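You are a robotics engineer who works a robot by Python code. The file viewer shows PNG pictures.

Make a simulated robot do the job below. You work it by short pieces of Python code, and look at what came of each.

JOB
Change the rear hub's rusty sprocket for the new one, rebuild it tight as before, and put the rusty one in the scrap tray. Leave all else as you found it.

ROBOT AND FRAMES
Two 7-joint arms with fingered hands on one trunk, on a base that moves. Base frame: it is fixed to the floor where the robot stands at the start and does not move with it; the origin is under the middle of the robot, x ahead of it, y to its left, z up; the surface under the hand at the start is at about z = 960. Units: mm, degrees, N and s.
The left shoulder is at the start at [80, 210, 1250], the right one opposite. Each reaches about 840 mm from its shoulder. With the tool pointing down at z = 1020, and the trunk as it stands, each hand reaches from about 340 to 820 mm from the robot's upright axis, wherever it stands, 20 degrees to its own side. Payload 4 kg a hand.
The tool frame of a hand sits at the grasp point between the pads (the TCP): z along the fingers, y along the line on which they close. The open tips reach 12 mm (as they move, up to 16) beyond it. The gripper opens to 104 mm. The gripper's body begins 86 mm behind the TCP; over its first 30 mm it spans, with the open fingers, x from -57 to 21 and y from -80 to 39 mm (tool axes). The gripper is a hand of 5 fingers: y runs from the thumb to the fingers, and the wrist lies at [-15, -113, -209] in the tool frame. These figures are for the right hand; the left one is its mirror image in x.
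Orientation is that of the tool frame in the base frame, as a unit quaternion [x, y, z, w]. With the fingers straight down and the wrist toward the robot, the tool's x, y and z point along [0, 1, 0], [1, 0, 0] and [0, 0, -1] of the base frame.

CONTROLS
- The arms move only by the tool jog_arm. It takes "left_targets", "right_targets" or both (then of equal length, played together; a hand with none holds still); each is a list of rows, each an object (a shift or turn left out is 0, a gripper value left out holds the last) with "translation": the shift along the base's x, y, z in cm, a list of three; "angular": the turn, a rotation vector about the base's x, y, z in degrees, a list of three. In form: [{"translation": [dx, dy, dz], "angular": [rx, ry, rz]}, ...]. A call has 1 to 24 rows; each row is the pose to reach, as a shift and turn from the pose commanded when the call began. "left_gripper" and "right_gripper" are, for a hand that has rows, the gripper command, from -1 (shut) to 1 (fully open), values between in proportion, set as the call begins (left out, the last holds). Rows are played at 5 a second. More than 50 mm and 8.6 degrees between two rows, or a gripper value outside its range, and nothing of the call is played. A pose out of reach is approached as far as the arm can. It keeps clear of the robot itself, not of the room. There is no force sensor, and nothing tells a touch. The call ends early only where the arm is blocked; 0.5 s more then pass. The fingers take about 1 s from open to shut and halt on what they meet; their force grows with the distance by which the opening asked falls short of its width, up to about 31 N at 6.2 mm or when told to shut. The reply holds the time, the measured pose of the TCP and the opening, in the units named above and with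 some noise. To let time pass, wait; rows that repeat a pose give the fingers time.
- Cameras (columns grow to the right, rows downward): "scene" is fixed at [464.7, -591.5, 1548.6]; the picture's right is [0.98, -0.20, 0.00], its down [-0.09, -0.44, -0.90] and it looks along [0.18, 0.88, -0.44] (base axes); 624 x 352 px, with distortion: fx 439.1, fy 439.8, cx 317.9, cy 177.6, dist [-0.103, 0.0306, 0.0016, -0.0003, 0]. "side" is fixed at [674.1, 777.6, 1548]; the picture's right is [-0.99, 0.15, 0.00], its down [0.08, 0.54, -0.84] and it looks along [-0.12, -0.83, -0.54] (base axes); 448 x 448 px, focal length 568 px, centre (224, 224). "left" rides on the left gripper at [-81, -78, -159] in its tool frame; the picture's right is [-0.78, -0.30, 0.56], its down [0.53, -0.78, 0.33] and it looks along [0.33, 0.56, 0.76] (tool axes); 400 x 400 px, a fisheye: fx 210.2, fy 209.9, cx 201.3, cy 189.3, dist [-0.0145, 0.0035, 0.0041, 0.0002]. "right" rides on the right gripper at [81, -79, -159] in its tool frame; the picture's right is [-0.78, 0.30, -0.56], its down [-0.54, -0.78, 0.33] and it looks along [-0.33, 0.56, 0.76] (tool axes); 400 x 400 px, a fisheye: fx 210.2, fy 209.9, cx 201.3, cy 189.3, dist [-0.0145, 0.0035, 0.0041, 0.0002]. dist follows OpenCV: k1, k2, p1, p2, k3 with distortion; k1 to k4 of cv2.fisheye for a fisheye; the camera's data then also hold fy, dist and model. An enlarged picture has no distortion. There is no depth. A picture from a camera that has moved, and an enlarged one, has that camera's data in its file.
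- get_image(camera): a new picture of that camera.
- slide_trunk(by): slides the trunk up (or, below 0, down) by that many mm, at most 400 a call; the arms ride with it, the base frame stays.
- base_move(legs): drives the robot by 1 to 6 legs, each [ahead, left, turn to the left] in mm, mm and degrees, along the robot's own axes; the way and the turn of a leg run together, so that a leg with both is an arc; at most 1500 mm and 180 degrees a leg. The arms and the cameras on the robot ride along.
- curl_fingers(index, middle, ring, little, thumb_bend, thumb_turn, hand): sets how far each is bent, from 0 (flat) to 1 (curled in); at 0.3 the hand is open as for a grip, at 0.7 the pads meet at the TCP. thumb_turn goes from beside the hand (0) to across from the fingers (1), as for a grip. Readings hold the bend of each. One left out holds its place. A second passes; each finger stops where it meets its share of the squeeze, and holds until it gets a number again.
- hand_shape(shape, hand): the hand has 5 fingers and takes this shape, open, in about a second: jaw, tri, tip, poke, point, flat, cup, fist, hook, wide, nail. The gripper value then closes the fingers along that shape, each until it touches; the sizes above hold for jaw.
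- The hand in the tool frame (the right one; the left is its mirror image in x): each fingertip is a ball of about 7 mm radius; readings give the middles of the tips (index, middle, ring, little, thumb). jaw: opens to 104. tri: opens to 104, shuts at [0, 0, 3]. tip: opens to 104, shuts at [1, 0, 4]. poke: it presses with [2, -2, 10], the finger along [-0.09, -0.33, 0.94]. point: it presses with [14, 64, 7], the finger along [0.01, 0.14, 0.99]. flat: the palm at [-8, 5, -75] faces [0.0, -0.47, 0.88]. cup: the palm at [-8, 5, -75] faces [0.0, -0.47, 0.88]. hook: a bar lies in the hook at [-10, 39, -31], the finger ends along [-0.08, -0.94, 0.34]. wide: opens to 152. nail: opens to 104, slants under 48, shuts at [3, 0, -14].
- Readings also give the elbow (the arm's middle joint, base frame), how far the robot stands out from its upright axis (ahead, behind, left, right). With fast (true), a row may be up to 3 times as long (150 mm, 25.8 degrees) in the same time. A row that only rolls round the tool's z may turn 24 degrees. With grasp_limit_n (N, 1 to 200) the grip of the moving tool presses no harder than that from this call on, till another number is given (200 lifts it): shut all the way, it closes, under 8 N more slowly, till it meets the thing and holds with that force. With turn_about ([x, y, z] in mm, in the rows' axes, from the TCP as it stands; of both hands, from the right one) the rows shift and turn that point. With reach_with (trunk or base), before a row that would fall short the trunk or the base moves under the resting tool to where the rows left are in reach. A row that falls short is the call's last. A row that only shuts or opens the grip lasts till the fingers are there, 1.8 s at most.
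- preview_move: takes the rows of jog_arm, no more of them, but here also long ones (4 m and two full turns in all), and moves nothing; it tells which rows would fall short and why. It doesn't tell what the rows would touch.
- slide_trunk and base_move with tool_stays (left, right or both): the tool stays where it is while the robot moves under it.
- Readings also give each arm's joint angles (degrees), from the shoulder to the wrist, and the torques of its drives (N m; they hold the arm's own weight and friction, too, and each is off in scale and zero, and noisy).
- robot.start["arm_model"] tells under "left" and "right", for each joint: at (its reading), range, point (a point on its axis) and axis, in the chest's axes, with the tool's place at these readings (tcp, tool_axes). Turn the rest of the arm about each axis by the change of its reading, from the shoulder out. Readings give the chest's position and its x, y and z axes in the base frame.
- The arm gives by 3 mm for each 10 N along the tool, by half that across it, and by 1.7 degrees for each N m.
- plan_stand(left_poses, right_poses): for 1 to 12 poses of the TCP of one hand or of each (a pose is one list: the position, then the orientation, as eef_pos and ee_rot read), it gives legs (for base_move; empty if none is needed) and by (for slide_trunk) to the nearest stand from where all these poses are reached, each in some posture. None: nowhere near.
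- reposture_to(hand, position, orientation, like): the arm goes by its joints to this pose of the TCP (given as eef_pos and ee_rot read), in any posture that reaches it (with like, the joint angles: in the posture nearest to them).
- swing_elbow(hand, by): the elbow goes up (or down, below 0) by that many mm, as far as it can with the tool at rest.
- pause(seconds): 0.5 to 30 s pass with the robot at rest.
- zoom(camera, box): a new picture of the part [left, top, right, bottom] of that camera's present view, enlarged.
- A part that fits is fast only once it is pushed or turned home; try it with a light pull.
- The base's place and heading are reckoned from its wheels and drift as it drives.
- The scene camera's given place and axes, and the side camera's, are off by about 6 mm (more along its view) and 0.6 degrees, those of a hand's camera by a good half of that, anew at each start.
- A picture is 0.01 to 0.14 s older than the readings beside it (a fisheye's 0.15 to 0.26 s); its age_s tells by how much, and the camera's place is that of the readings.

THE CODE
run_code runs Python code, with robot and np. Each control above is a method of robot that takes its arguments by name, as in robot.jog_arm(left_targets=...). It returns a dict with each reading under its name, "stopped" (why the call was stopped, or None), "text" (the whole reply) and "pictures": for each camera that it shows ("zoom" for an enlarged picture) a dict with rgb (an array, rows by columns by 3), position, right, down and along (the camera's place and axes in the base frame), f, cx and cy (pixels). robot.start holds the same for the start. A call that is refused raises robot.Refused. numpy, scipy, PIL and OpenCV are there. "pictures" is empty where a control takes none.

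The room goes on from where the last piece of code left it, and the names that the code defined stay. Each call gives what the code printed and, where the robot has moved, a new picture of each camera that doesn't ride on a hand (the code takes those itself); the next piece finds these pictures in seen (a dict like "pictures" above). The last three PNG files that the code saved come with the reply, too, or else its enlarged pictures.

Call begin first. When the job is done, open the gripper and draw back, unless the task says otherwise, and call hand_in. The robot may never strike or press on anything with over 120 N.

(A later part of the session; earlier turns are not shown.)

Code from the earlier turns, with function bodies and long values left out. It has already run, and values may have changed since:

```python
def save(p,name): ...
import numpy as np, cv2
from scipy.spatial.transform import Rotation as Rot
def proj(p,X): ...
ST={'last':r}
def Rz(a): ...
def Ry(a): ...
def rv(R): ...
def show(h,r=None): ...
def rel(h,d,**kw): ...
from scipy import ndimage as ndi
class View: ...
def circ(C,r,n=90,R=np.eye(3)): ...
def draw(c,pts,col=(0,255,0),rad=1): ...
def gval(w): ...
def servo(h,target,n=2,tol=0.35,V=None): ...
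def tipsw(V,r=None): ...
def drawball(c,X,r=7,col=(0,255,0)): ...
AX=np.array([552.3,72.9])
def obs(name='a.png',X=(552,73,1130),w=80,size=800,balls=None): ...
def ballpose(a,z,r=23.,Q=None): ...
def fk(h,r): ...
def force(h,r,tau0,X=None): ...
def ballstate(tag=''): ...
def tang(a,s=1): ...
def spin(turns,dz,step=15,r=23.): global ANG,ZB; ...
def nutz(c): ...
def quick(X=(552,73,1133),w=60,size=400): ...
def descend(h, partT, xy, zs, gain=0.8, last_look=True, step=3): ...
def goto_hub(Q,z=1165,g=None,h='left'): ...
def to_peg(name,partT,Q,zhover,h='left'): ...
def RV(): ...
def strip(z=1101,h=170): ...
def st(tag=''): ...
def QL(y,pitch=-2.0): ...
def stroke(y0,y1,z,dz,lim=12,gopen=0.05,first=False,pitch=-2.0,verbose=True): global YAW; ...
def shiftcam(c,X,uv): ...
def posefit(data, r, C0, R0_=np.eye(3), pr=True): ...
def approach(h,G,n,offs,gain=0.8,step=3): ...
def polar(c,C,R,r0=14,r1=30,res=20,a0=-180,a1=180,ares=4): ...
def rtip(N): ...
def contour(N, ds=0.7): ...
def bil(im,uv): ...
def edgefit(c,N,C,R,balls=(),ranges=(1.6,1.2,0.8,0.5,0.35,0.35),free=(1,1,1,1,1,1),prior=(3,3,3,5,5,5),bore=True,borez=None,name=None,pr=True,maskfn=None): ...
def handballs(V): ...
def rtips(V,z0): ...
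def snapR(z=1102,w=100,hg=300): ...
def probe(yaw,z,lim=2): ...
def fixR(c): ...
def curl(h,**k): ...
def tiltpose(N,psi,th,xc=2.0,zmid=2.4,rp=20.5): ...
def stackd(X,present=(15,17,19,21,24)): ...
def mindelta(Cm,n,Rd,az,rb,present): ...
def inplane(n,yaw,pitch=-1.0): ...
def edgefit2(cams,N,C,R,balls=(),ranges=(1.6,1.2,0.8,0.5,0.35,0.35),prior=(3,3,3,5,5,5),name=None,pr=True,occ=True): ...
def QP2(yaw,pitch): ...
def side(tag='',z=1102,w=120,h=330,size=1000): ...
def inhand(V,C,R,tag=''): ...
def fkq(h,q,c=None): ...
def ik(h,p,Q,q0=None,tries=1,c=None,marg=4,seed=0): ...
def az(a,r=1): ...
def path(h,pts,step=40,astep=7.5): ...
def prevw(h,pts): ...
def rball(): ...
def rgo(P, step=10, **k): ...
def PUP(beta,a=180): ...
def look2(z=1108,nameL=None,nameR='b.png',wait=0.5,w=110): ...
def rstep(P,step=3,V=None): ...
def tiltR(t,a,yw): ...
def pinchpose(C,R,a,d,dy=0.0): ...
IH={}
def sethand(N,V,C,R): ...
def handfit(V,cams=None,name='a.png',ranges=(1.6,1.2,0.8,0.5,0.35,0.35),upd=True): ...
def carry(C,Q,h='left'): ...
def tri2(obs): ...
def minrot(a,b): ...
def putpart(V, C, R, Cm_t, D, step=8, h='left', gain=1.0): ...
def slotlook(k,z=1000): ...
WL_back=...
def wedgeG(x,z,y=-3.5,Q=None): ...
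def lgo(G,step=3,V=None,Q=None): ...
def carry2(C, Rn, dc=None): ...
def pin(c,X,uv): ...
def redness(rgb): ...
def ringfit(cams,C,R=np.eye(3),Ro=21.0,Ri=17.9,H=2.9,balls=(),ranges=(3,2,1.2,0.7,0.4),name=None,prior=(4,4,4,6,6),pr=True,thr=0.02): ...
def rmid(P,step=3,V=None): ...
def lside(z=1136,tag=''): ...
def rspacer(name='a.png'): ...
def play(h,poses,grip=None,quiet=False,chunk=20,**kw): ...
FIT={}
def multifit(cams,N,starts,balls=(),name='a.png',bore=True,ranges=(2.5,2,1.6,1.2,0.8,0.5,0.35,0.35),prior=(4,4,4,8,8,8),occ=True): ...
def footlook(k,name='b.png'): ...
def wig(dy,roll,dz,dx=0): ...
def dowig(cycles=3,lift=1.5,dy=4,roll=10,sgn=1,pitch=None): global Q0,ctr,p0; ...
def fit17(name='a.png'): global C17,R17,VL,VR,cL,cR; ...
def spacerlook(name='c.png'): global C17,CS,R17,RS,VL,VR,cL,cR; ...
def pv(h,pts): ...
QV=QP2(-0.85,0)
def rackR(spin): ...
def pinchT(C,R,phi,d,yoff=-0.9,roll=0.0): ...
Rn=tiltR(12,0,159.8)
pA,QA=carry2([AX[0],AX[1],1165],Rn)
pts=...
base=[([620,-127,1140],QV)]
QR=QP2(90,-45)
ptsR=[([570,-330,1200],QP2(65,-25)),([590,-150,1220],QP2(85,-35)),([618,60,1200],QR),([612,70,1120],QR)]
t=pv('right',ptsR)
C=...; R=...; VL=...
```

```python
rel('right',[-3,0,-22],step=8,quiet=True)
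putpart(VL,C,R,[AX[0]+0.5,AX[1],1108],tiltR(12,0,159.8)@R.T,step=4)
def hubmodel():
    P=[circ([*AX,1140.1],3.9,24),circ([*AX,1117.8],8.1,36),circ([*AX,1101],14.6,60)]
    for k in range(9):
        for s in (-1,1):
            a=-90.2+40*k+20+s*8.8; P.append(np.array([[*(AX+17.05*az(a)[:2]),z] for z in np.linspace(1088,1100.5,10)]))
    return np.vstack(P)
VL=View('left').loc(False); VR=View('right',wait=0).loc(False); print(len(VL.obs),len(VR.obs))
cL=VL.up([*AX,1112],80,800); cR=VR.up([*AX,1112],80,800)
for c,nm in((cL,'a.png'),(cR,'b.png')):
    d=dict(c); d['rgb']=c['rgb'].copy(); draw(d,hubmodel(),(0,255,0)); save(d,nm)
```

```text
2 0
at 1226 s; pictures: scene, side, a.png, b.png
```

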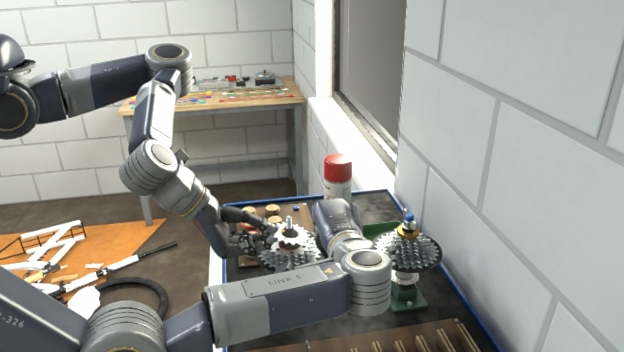

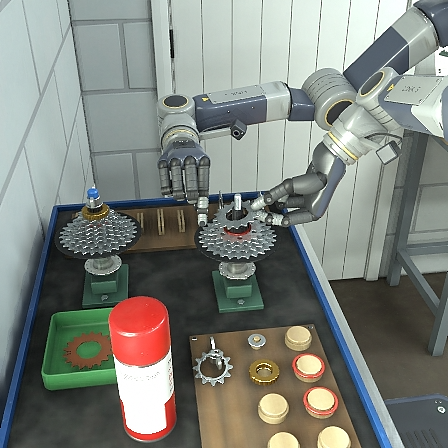

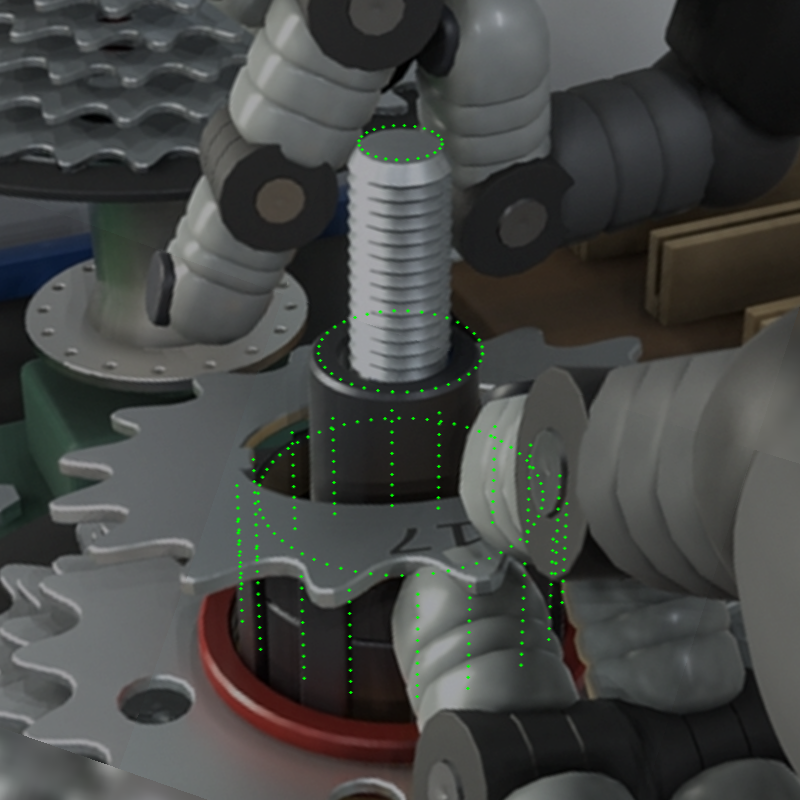

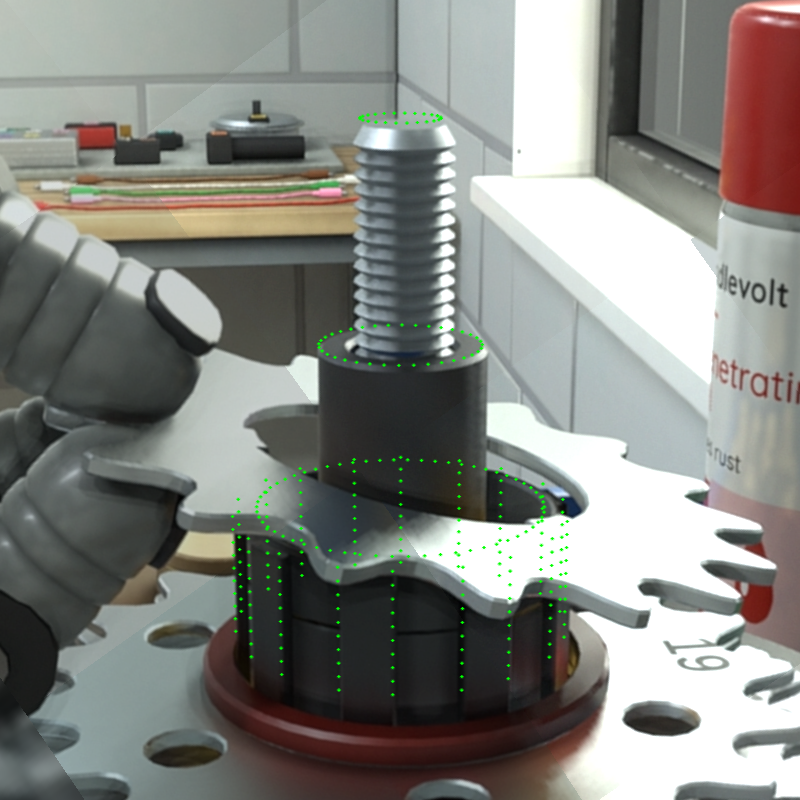

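```python
def hubpin(c,zsp=(1088,1096),rng=1.6,pr=True,zsl=(1110,1117)):
    g=ndi.gaussian_filter(np.log(c['rgb'].astype(float).mean(2)+20),1.2); gy,gx=np.gradient(g)
    o=c['position']; a0=np.degrees(np.arctan2(o[1]-AX[1],o[0]-AX[0])); X=[];Tn=[];Wt=[]
    for s in(-1,1):
        for z in np.linspace(*zsl,14): X.append([*(AX+8.35*az(a0+s*87)[:2]),z]); Tn.append([0,0,1]); Wt.append(1)
    for a in np.arange(0,360,10): X.append([*(AX+3.72*az(a)[:2]),1140.1]); Tn.append(az(a+90)); Wt.append(0.6*abs(np.cos(np.radians(a-a0))))
    for k in range(9):
        for s in(-1,1):
            a=-90.2+40*k+20+s*8.8
            if np.cos(np.radians(a-a0))>0.15 and zsp:
                for z in np.linspace(*zsp,6): X.append([*(AX+17.05*az(a)[:2]),z]); Tn.append([0,0,1]); Wt.append(1)
    X=np.array(X);Tn=np.array(Tn,float);Wt=np.array(Wt); uv=proj(c,X); t=proj(c,X+0.1*Tn)-uv; nn=np.c_[t[:,1],-t[:,0]]; nn/=np.linalg.norm(nn,axis=1)[:,None]
    ppm=c['f']/np.linalg.norm(o-[*AX,1110]); best=(-1,0,0); S=np.arange(-rng*ppm,rng*ppm,0.5)
    for dx in S:
        q=uv[None]+np.c_[np.full(len(S),dx),S][:,None]
        v=np.abs(ndi.map_coordinates(gx,[q[...,1],q[...,0]],order=1)*nn[:,0]+ndi.map_coordinates(gy,[q[...,1],q[...,0]],order=1)*nn[:,1])
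        sc=(np.sqrt(v)*Wt).sum(1); j=sc.argmax()
        if sc[j]>best[0]: best=(sc[j],dx,S[j])
    d=np.array(best[1:])/ppm; sh=-(d[0]*np.array(c['right'])+d[1]*np.array(c['down']))
    if pr: print(' pin',d.round(2))
    return sh
def shifted(c,sh):
    d=dict(c); d['position']=c['position']+sh; return d
for c,nm in((cL,'a.png'),(cR,'b.png')):
    d=shifted(c,hubpin(c)); d['rgb']=c['rgb'].copy(); draw(d,hubmodel(),(0,255,0)); save(d,nm)
def hublook(N=None,name='c.png',multi=False,zc=1112,zsp=(1088,1096),C0=None,R0_=None,upd=True,ranges=(1.6,1.2,0.8,0.5,0.35,0.35),raw='b.png'):
    global VL,VR,cL,cR,C,R
    N=N or IH['N']
    VL=View('left').loc(False); VR=View('right',wait=0).loc(False)
    cL=VL.up([*AX,zc],100,800); cR=VR.up([*AX,zc],100,900,hgt=660)
    sL=hubpin(cL,zsp); sR=hubpin(cR,zsp); cL=shifted(cL,sL); cR=shifted(cR,sR); VL.p=VL.p+sL; VR.p=VR.p+sR
    if raw: save(cR,raw)
    C=VL.p+VL.R@IH['C'] if C0 is None else C0; R=VL.R@IH['R'] if R0_ is None else R0_
    if multi: C,R=multifit([cL,cR],N,[(C+R@[dx,0,dz],R@Ry(a)) for dz in (-1,1) for dx in (-1,1) for a in (-2,2)],balls=handballs(VL),name=name)
    else: C,R=edgefit2([cL,cR],N,C,R,balls=handballs(VL),name=name,ranges=ranges)
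    inhand(VL,C,R)
    if upd: sethand(N,VL,C,R)
    return C,R
C,R=hublook(multi=True,raw=None)
```

```text
pin [-0.49  0.36]
 pin [0.26 0.66]
 pin [-0.47  0.41]
 pin [0.3  0.69]
scores [548, 546, 546, 546, 545, 543, 543, 304]
fit2 N 17 C [ 553.14   70.9  1107.27] off [ 0.84 -2.  ] tilt 13.2 low az 2 yaw 159.2 [(238, 199), (382, 343)]
 centre in tool [-0.22  1.03 32.78] n in tool [-0.04 -1.    0.03] delta [-6.29 -6.79  6.56] r [30.67 30.37 29.76]
at 1227 s; pictures: scene, side, a.png, b.png, c.png
```

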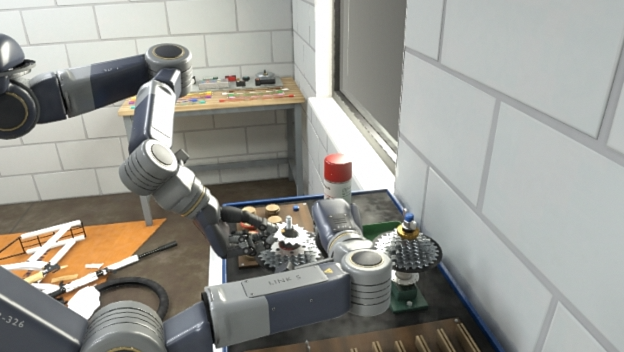

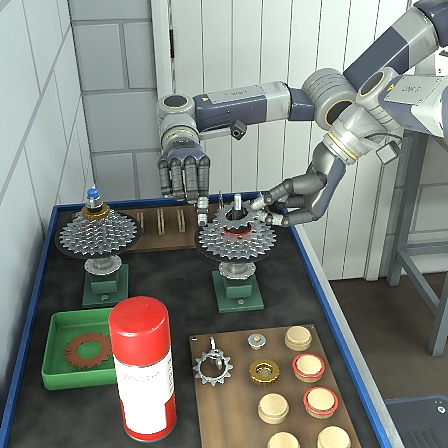

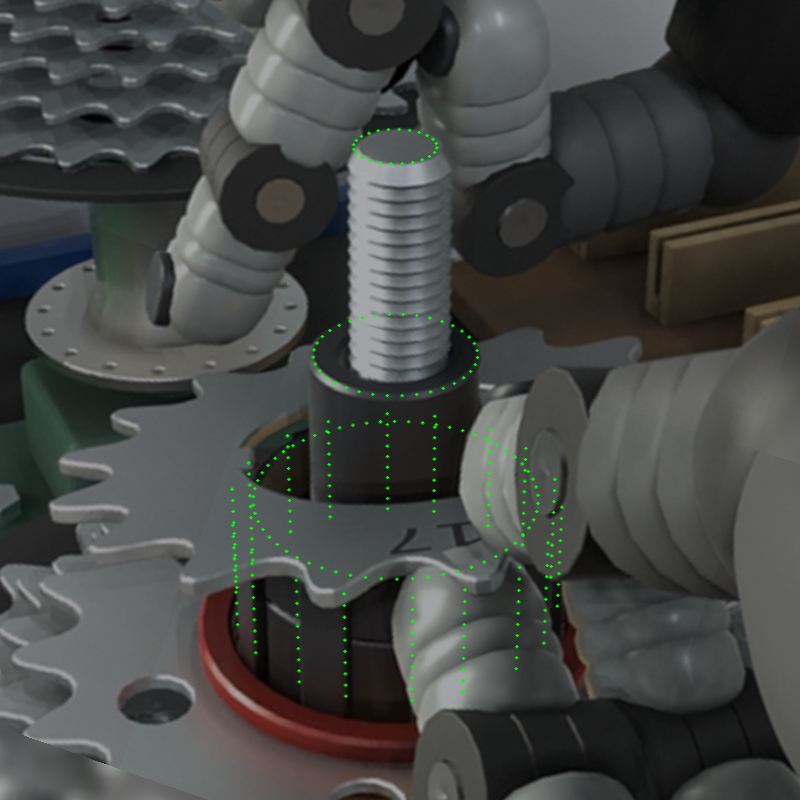

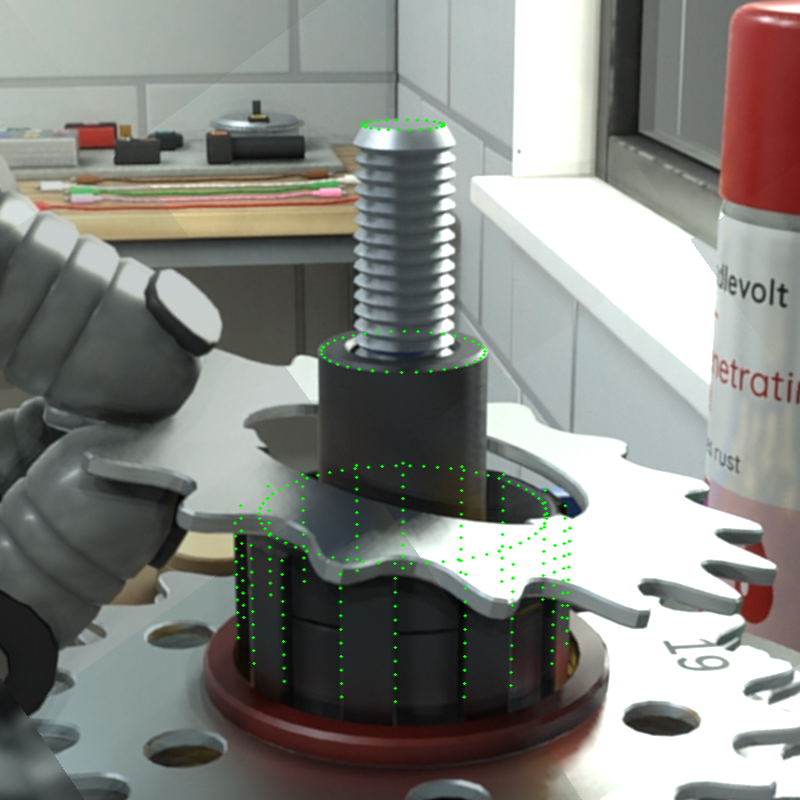

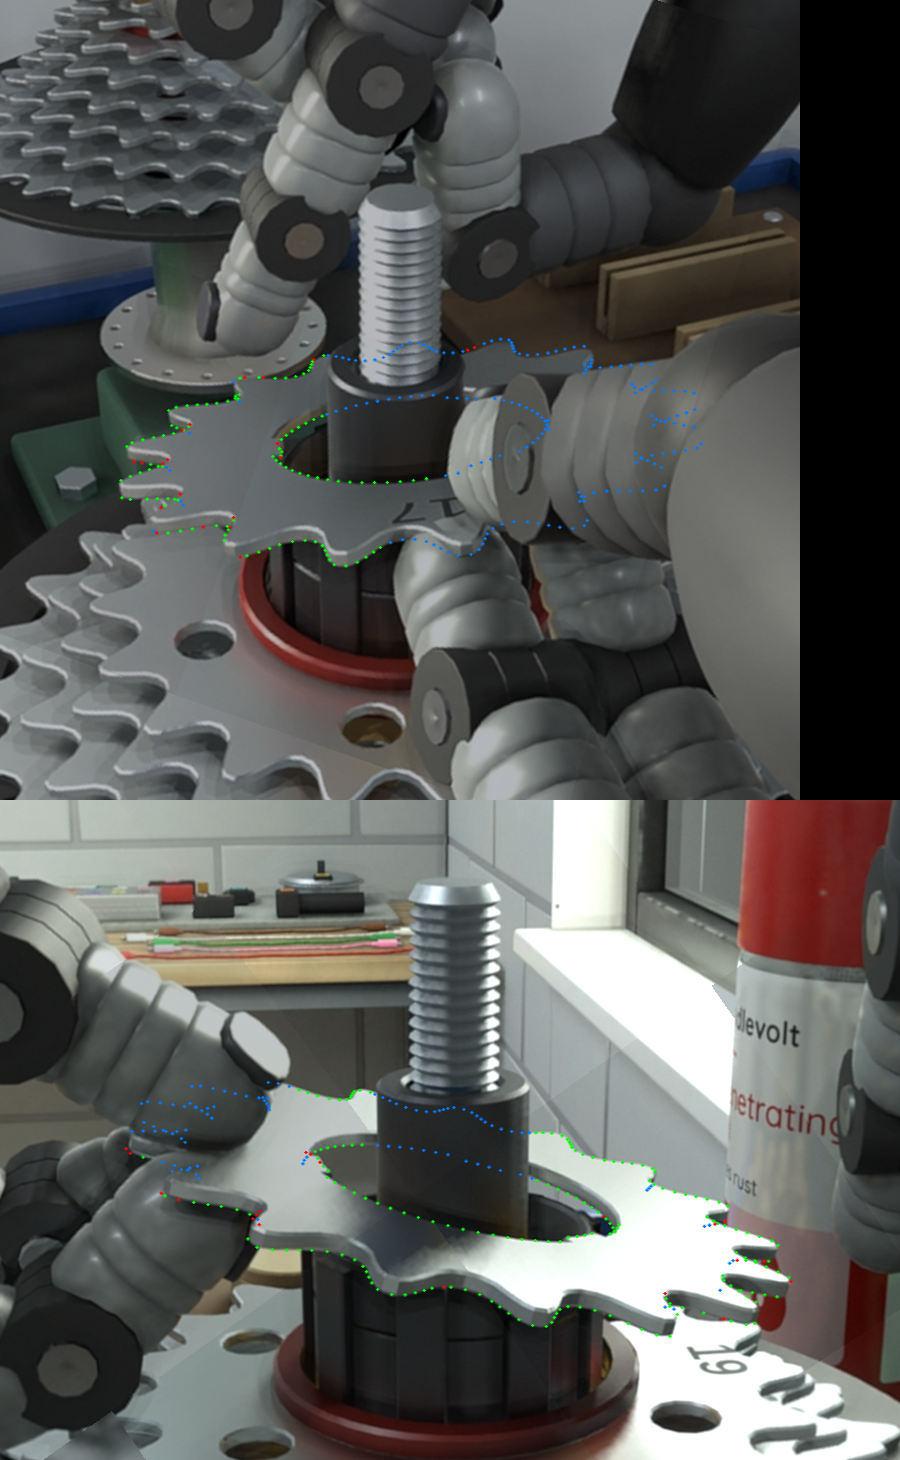

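```python
def borepts(th=1.75):
    a=np.arange(0,360,1.0); rr=np.full(a.shape,17.75)
    for t in(-90,30,150): rr[np.abs((a-t+180)%360-180)<=9.5]=16.55
    P=np.c_[rr*np.cos(np.radians(a)),rr*np.sin(np.radians(a))]
    return np.vstack([np.c_[P,np.full(len(P),-z)] for z in (0,th/2,th)])
BP={1.75:borepts(),4.65:borepts(4.65)}
def clear(C,R,th=1.75):
    X=C+BP[th]@R.T; d=X[:,:2]-AX; r=np.hypot(*d.T); a=np.degrees(np.arctan2(d[:,1],d[:,0])); da=np.abs((a+70.2+20)%40-20)
    core=np.maximum(r-15.8,X[:,2]-1101); spl=np.maximum(np.maximum(r-17.05,np.radians(da-8.8)*r),X[:,2]-1100.5)
    return np.minimum(core,spl).min()
def bestxy(z,Rn,th=1.75):
    b=max(((clear(np.array([AX[0]+dx,AX[1]+dy,z]),Rn,th),dx,dy) for dx in np.arange(-1,3.01,0.1) for dy in np.arange(-0.6,0.61,0.2)))
    return np.round(b,2)
for t in (13,11,9):
    print(t,[(z,tuple(bestxy(z,tiltR(t,0,159.8)))) for z in (1105,1104,1103,1102,1101,1100,1099)])
```

```text
13 [(1105, (np.float64(0.98), np.float64(3.0), np.float64(0.2))), (1104, (np.float64(0.87), np.float64(3.0), np.float64(0.4))), (1103, (np.float64(0.74), np.float64(3.0), np.float64(0.2))), (1102, (np.float64(0.61), np.float64(2.7), np.float64(0.2))), (1101, (np.float64(0.35), np.float64(0.5), np.float64(0.0))), (1100, (np.float64(0.35), np.float64(0.5), np.float64(0.0))), (1099, (np.float64(0.25), np.float64(0.4), np.float64(0.0)))]
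11 [(1105, (np.float64(1.24), np.float64(3.0), np.float64(-0.2))), (1104, (np.float64(0.96), np.float64(3.0), np.float64(0.4))), (1103, (np.float64(0.74), np.float64(3.0), np.float64(0.2))), (1102, (np.float64(0.55), np.float64(2.9), np.float64(0.4))), (1101, (np.float64(0.42), np.float64(0.4), np.float64(0.0))), (1100, (np.float64(0.39), np.float64(0.4), np.float64(0.0))), (1099, (np.float64(0.31), np.float64(0.3), np.float64(0.0)))]
9 [(1105, (np.float64(1.46), np.float64(3.0), np.float64(-0.2))), (1104, (np.float64(0.98), np.float64(3.0), np.float64(0.4))), (1103, (np.float64(0.75), np.float64(3.0), np.float64(0.2))), (1102, (np.float64(0.55), np.float64(2.5), np.float64(0.4))), (1101, (np.float64(0.46), np.float64(0.3), np.float64(0.0))), (1100, (np.float64(0.46), np.float64(0.3), np.float64(0.0))), (1099, (np.float64(0.41), np.float64(0.2), np.float64(0.0)))]
at 1227 s; pictures: none, as the robot has not moved
```

```python
def goplate(dx,dy,z,t,lab=159.8,low=0,step=2,gain=1.0):
    Rn=tiltR(t,low,lab); Ct=np.array([AX[0]+dx,AX[1]+dy,z])
    putpart(VL,C,R,Ct-0.875*Rn[:,2],Rn@R.T,step=step,gain=gain)
goplate(1.2,0,1106.3,11.5)
C,R=hublook(); print('clear',clear(C,R))
```

```text
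pin [-0.66  0.22]
 pin [0.3  0.69]
fit2 N 17 C [ 553.42   72.9  1105.98] off [ 1.12 -0.  ] tilt 11.6 low az -4 yaw 159.4 [(235, 165), (382, 336)]
 centre in tool [-0.89  1.16 32.77] n in tool [-0.03 -1.    0.04] delta [-5.41 -5.93  6.39] r [31.64 30.04 29.52]
clear 1.046664387740556
at 1228 s; pictures: scene, side, b.png, c.png
```

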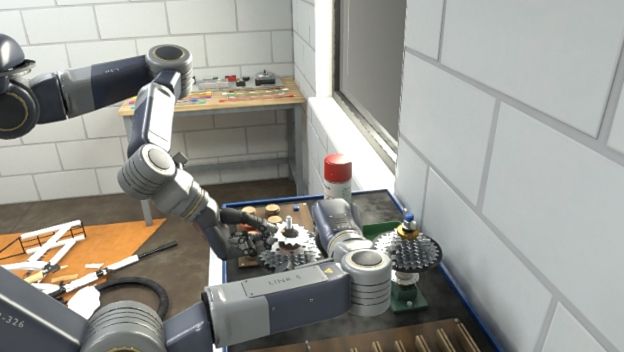

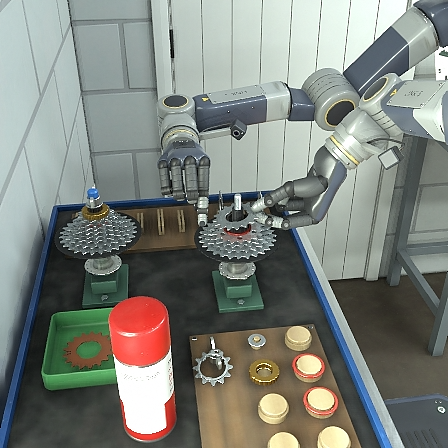

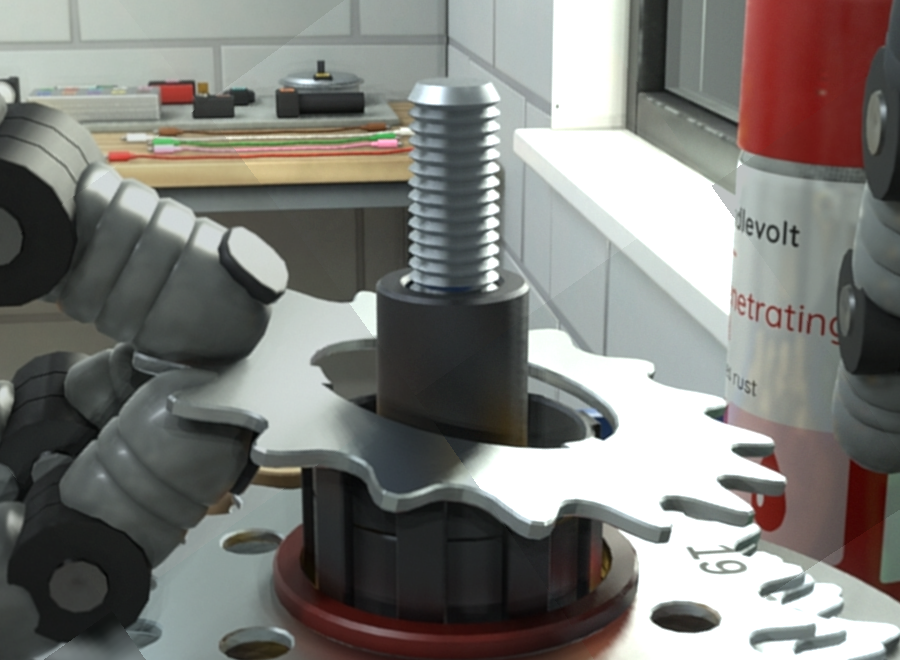

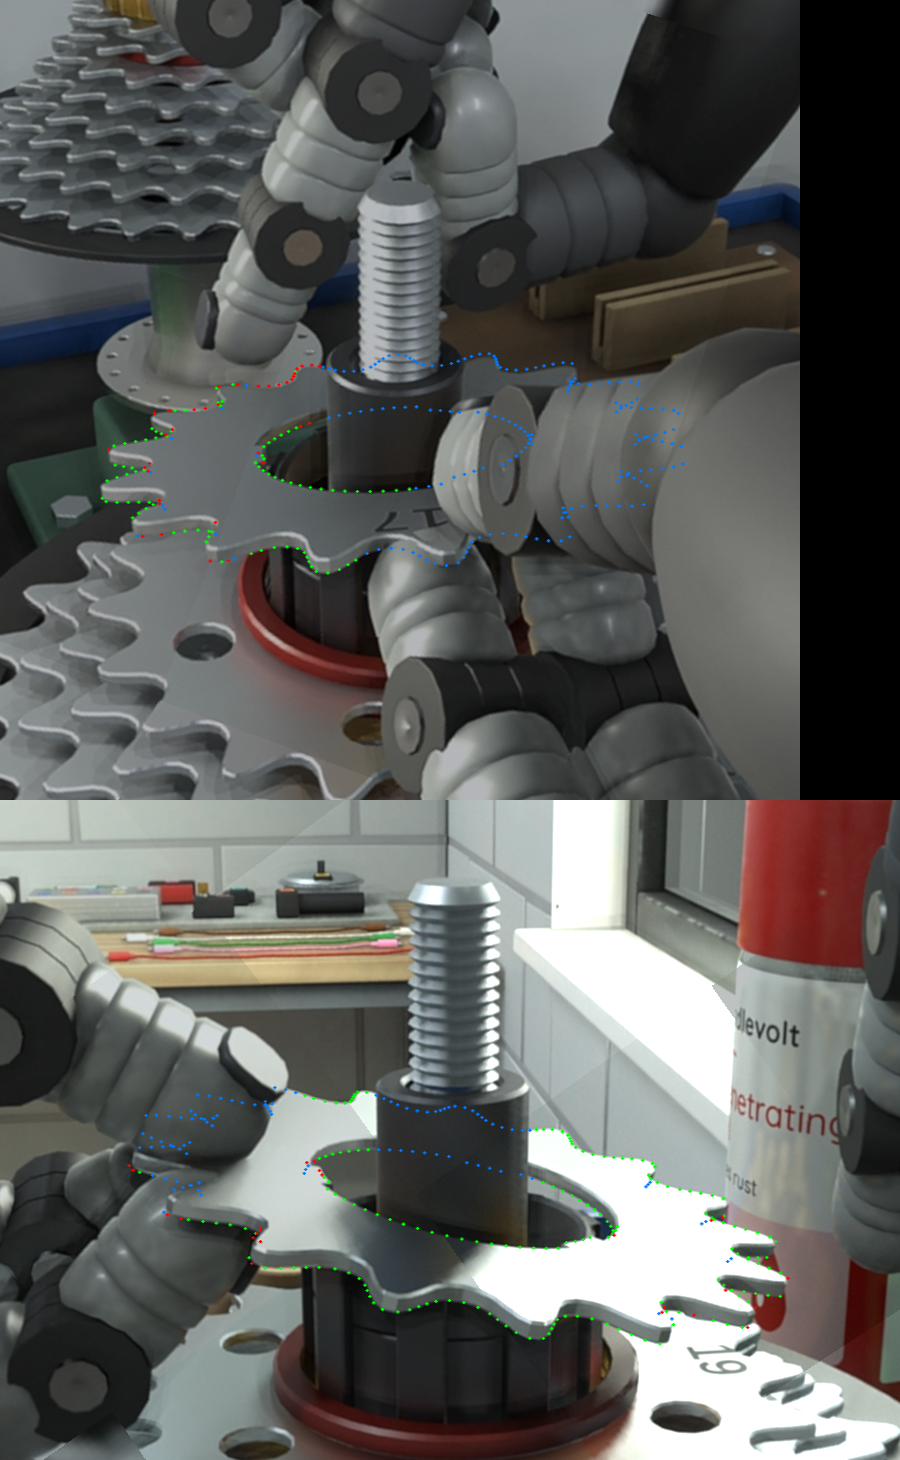

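```python
B=handballs(VL); C0_,R0__=C.copy(),R.copy()
for dy in (-1,-0.5,0,0.5):
    for dl in (-1,1):
        C1,R1=edgefit2([cL,cR],17,C0_+[0,dy,0],R0__@Rz(dl),balls=B,ranges=(0.8,0.5,0.35,0.35),pr=False); print(dy,dl,C1[:2]-AX,C1[2].round(2),np.degrees(np.arctan2(R1[1,0],R1[0,0])).round(1),FIT['info'])
C1,R1=edgefit2([cL],17,C0_+[0,-0.6,0],R0__,balls=B,ranges=(0.8,0.5,0.35,0.35),name='a.png',prior=(0.5,3,0.5,2,2,3)); inhand(VL,C1,R1)
C2,R2=edgefit2([cR],17,C0_+[0,-0.6,0],R0__,balls=B,ranges=(0.8,0.5,0.35,0.35),prior=(3,3,3,3,3,3))
```

```text
-1 -1 [ 1.13 -0.  ] 1105.98 159.8 [(235, 156), (381, 337)]
-1 1 [ 1.13 -0.  ] 1105.98 159.9 [(234, 159), (383, 341)]
-0.5 -1 [ 1.13 -0.  ] 1105.98 159.8 [(235, 158), (381, 336)]
-0.5 1 [ 1.13 -0.01] 1105.98 159.8 [(234, 163), (382, 342)]
0 -1 [1.13 0.  ] 1105.97 159.8 [(234, 156), (381, 335)]
0 1 [1.13 0.  ] 1105.97 159.8 [(236, 165), (381, 337)]
0.5 -1 [ 1.13 -0.01] 1105.98 159.8 [(234, 166), (381, 336)]
0.5 1 [1.13 0.02] 1105.97 159.9 [(233, 170), (382, 342)]
fit2 N 17 C [ 553.48   72.67 1105.67] off [ 1.18 -0.23] tilt 11.7 low az -5 yaw 159.0 [(227, 198)]
 centre in tool [-0.66  1.45 32.87] n in tool [-0.02 -1.    0.04] delta [-5.21 -5.65  6.63] r [31.79 30.07 29.64]
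fit2 N 17 C [ 553.77   74.26 1105.53] off [1.47 1.36] tilt 11.6 low az -5 yaw 159.3 [(374, 352)]
at 1228 s; pictures: a.png
```

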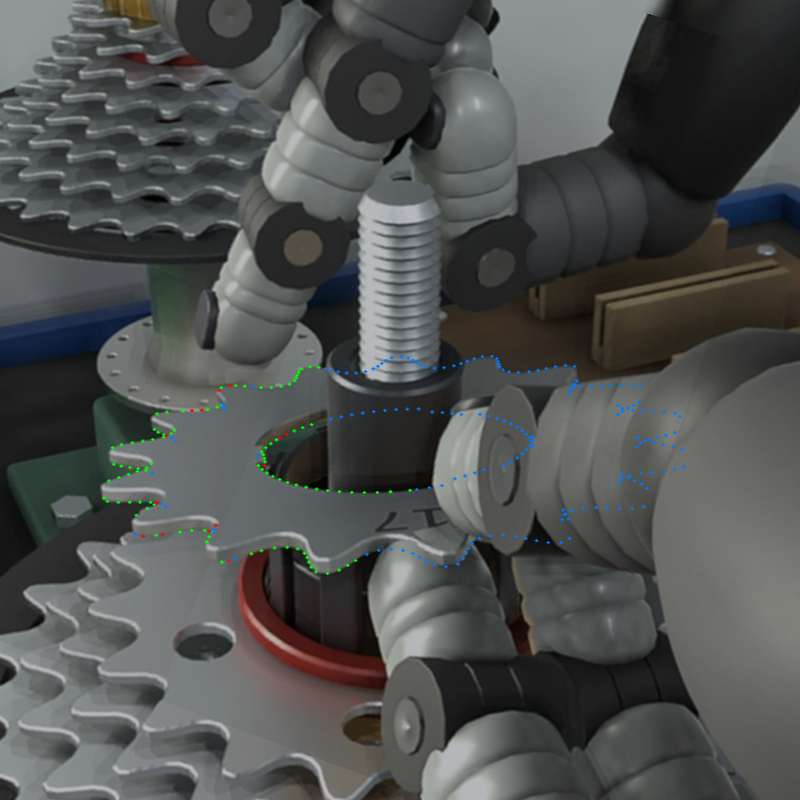

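```python
goplate(1.1,0.15,1103,11.5,lab=160.1,step=1.5)
C,R=hublook(); print('clear',clear(C,R))
```

```text
pin [-0.85  0.41]
 pin [0.3  1.47]
fit2 N 17 C [ 553.5    73.79 1104.62] off [1.2  0.89] tilt 13.0 low az 1 yaw 158.6 [(169, 113), (249, 161)]
 centre in tool [-0.92  0.06 32.87] n in tool [-0.03 -1.    0.06] delta [-7.22 -7.8   4.55] r [31.55 29.91 29.71]
clear -0.28250652835716045
at 1229 s; pictures: scene, side, b.png, c.png
```

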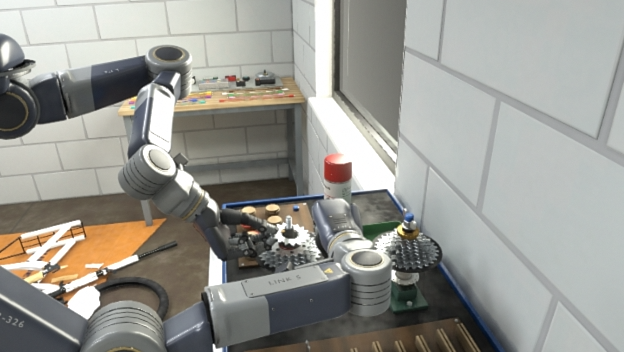

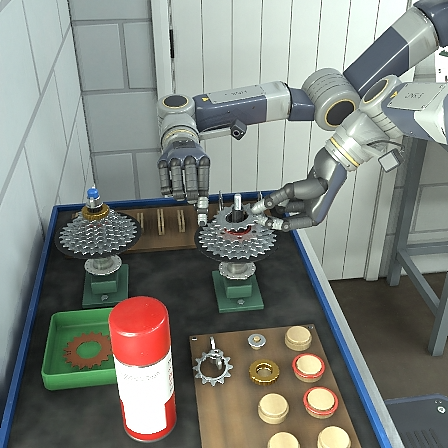

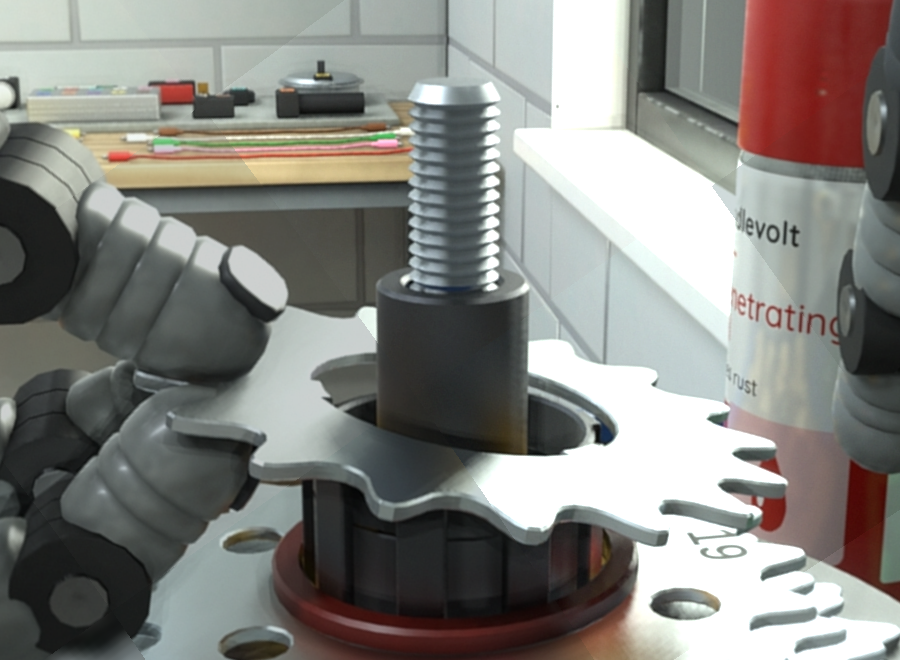

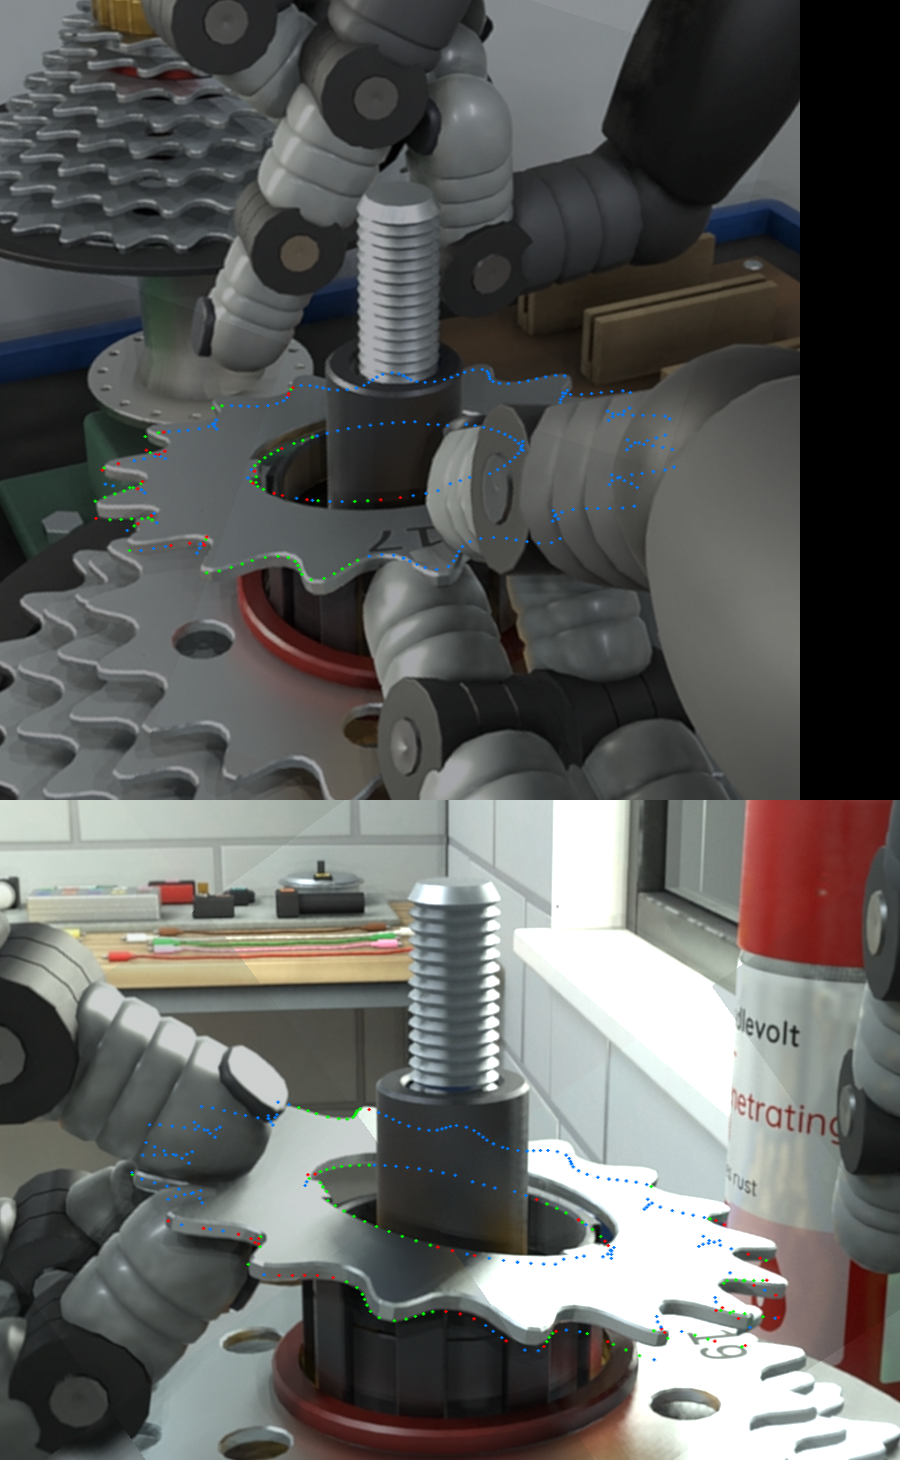

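```python
PINR={'d':np.array([0.3,0.55])}
def hublook(N=None,name='c.png',multi=False,zc=1112,zsp=(1088,1096),C0=None,R0_=None,upd=True,ranges=(1.6,1.2,0.8,0.5,0.35,0.35),raw='b.png',new=True,dy=0.0):
    global VL,VR,cL,cR,C,R
    N=N or IH['N']
    if new:
        VL=View('left').loc(False); VR=View('right',wait=0).loc(False)
        cL=VL.up([*AX,zc],100,800); cR=VR.up([*AX,zc],100,900,hgt=660)
        sL=hubpin(cL,zsp); d=PINR['d']; sR=-(d[0]*np.array(cR['right'])+d[1]*np.array(cR['down']))-PINR.get('along',0)*np.array(cR['along'])
        cL=shifted(cL,sL); cR=shifted(cR,sR); VL.p=VL.p+sL; VR.p=VR.p+sR
    if raw: save(cR,raw)
    C=VL.p+VL.R@IH['C'] if C0 is None else C0; R=VL.R@IH['R'] if R0_ is None else R0_
    if multi:
        n=R[:,2]; ex=VL.R[:,0]; P=VL.p+VL.R@[0,0,3.3]; S=[]
        for a in (-7,-3.5,0,3):
            for dz in (-0.8,0.8):
                D=Rot.from_rotvec(np.radians(a)*np.cross([0,0,1.],VL.R[:,2])).as_matrix(); S.append((P+D@(C-P)+n*dz,D@R))
        C,R=multifit([cL,cR],N,S,balls=handballs(VL),name=name,ranges=(1.6,1.2,0.8,0.5,0.35,0.35))
    else: C,R=edgefit2([cL,cR],N,C,R,balls=handballs(VL),name=name,ranges=ranges)
    inhand(VL,C,R)
    if upd: sethand(N,VL,C,R)
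    print('clear %.2f'%clear(C,R,4.65 if N==12 else 1.75))
    return C,R
PINR['along']=1.3
IH['C']=np.array([-0.66,0.6,32.87])
C,R=hublook(multi=True,raw=None)
def where(C,R,th=1.75):
    X=C+BP[th]@R.T; d=X[:,:2]-AX; r=np.hypot(*d.T); a=np.degrees(np.arctan2(d[:,1],d[:,0])); da=np.abs((a+70.2+20)%40-20)
    core=np.maximum(r-15.8,X[:,2]-1101); spl=np.maximum(np.maximum(r-17.05,np.radians(da-8.8)*r),X[:,2]-1100.5); m=np.minimum(core,spl)
    out=[]
    for a0 in range(-180,180,20):
        k=np.where((a>=a0)&(a<a0+20))[0]; j=k[m[k].argmin()]
        if m[j]<0.45: out.append((int(a[j]),round(r[j],2),round(X[j,2],2),round(m[j],2)))
    print([tuple(map(float,o)) for o in out])
where(C,R)
```

```text
pin [-0.85  0.41]
scores [526, 526, 330, 301, 209, 202, 201, 165]
fit2 N 17 C [ 553.59   73.41 1104.22] off [1.29 0.51] tilt 9.9 low az 0 yaw 159.0 [(229, 180), (382, 346)]
 centre in tool [-0.5   0.42 33.11] n in tool [-0.03 -1.    0.01] delta [-5.21 -5.85  6.53] r [32.22 30.38 29.66]
clear -0.13
[(-40.0, 16.82, 1100.44, 0.39), (-38.0, 16.84, 1100.37, -0.13)]
at 1230 s; pictures: scene, side, c.png
```

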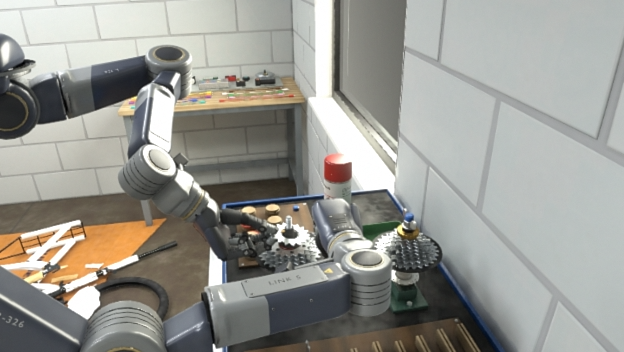

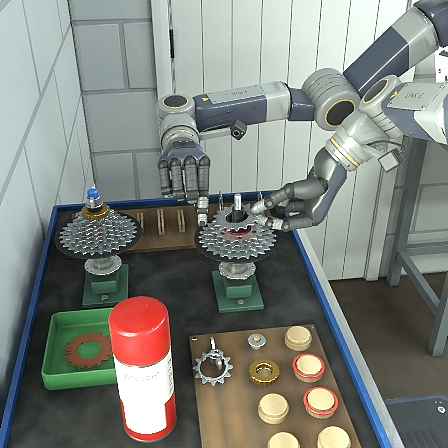

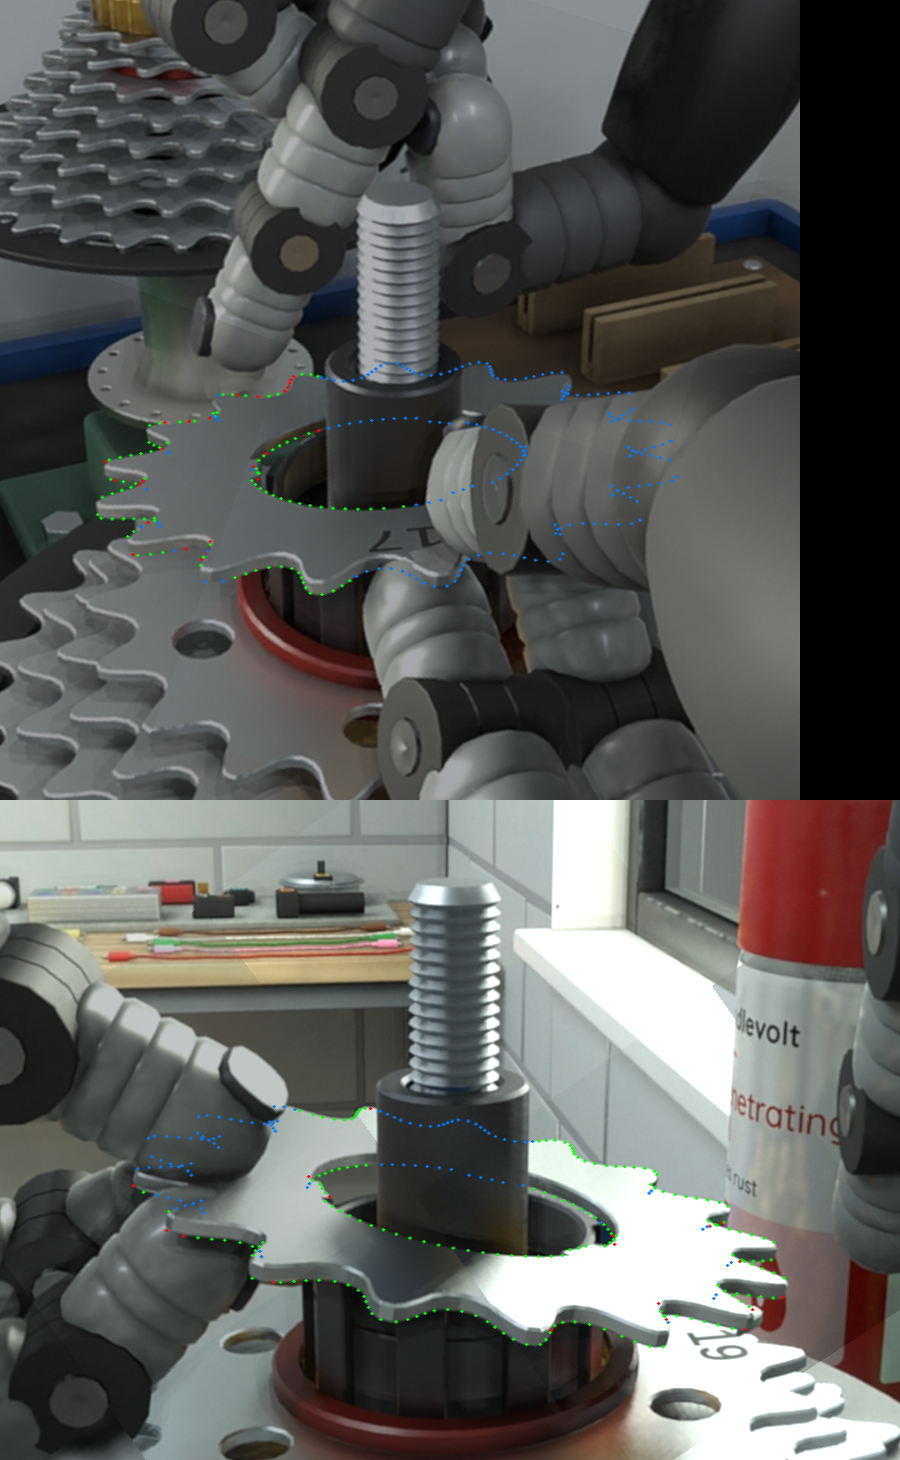

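```python
rel('left',[-0.8,-0.6,0],quiet=True)
IH['R']=VL.R.T@tiltR(11,0,159.3); IH['C']=np.array([-0.5,0.9,33.0])
C,R=hublook(multi=True,raw=None); where(C,R)
```

```text
pin [-0.85  0.41]
scores [522, 522, 521, 313, 301, 228, 223, 156]
fit2 N 17 C [ 552.43   72.16 1103.72] off [ 0.13 -0.74] tilt 11.3 low az 3 yaw 158.6 [(215, 187), (366, 335)]
 centre in tool [-0.33  1.36 33.19] n in tool [-0.04 -1.    0.03] delta [-5.43 -5.72  6.74] r [30.3  30.27 29.92]
clear -0.18
[(-62.0, 17.04, 1100.52, 0.02), (-20.0, 17.5, 1098.74, 0.45), (0.0, 17.35, 1099.37, 0.36), (17.0, 16.99, 1098.65, -0.06), (47.0, 16.87, 1099.54, -0.18), (60.0, 15.69, 1100.24, -0.11)]
at 1231 s; pictures: scene, side, c.png
```

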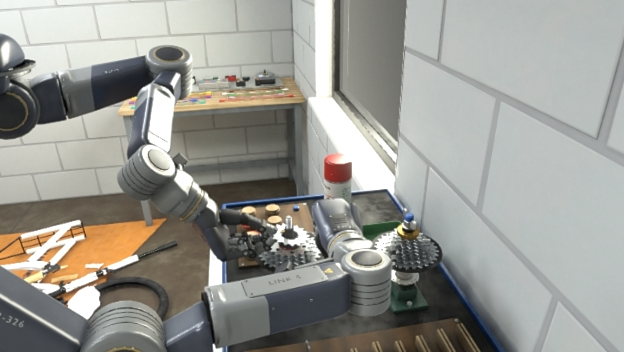

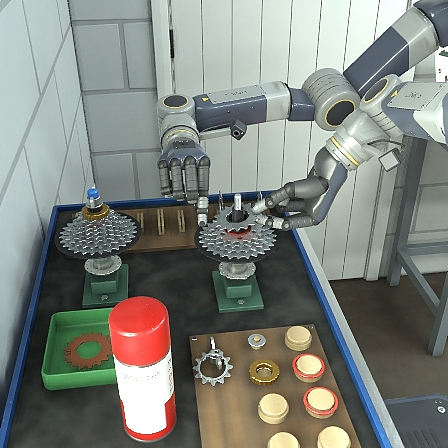

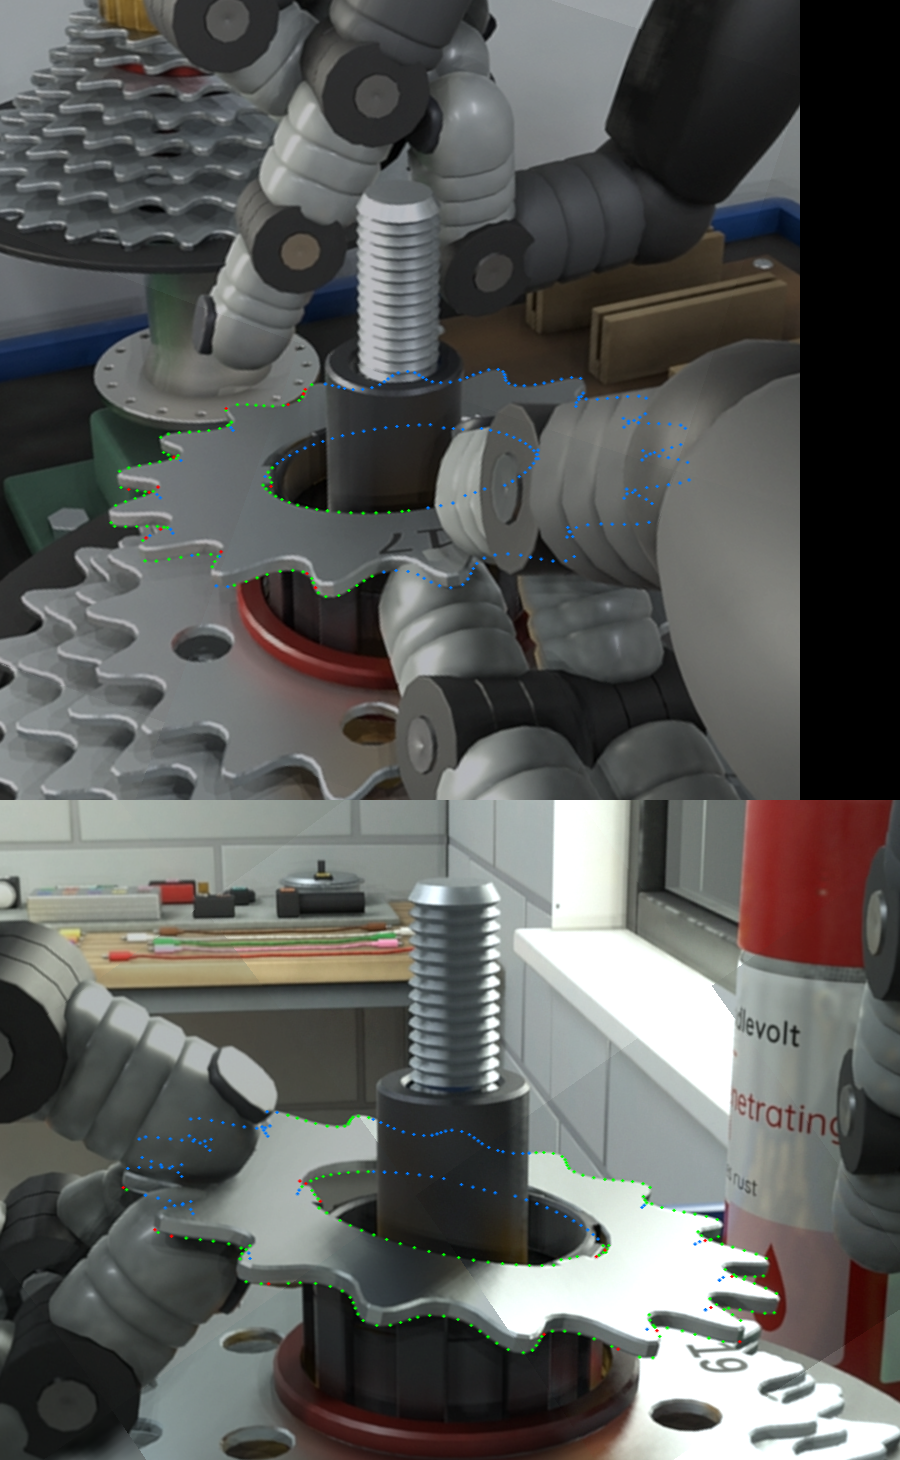

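```python
goplate(0.35,-0.15,1101.7,11.3,lab=159.8,step=1.2)
C,R=hublook(multi=True,raw=None); where(C,R)
```

```text
pin [-0.78  0.6 ]
scores [478, 476, 476, 286, 254, 238, 203, 188]
fit2 N 17 C [ 552.49   72.64 1101.41] off [ 0.19 -0.26] tilt 11.5 low az 2 yaw 158.8 [(210, 161), (363, 315)]
 centre in tool [-0.25  1.33 33.1 ] n in tool [-0.04 -1.    0.03] delta [-5.55 -5.87  6.61] r [30.21 30.14 29.85]
clear 0.14
[(-60.0, 16.63, 1098.11, 0.16), (-59.0, 16.62, 1098.06, 0.44), (-20.0, 17.39, 1096.4, 0.34), (0.0, 17.41, 1097.02, 0.4), (18.0, 17.19, 1096.31, 0.14), (39.0, 17.23, 1096.9, 0.37), (40.0, 17.24, 1096.94, 0.19), (61.0, 16.15, 1097.99, 0.35), (80.0, 17.44, 1098.95, 0.39)]
at 1232 s; pictures: scene, side, c.png
```

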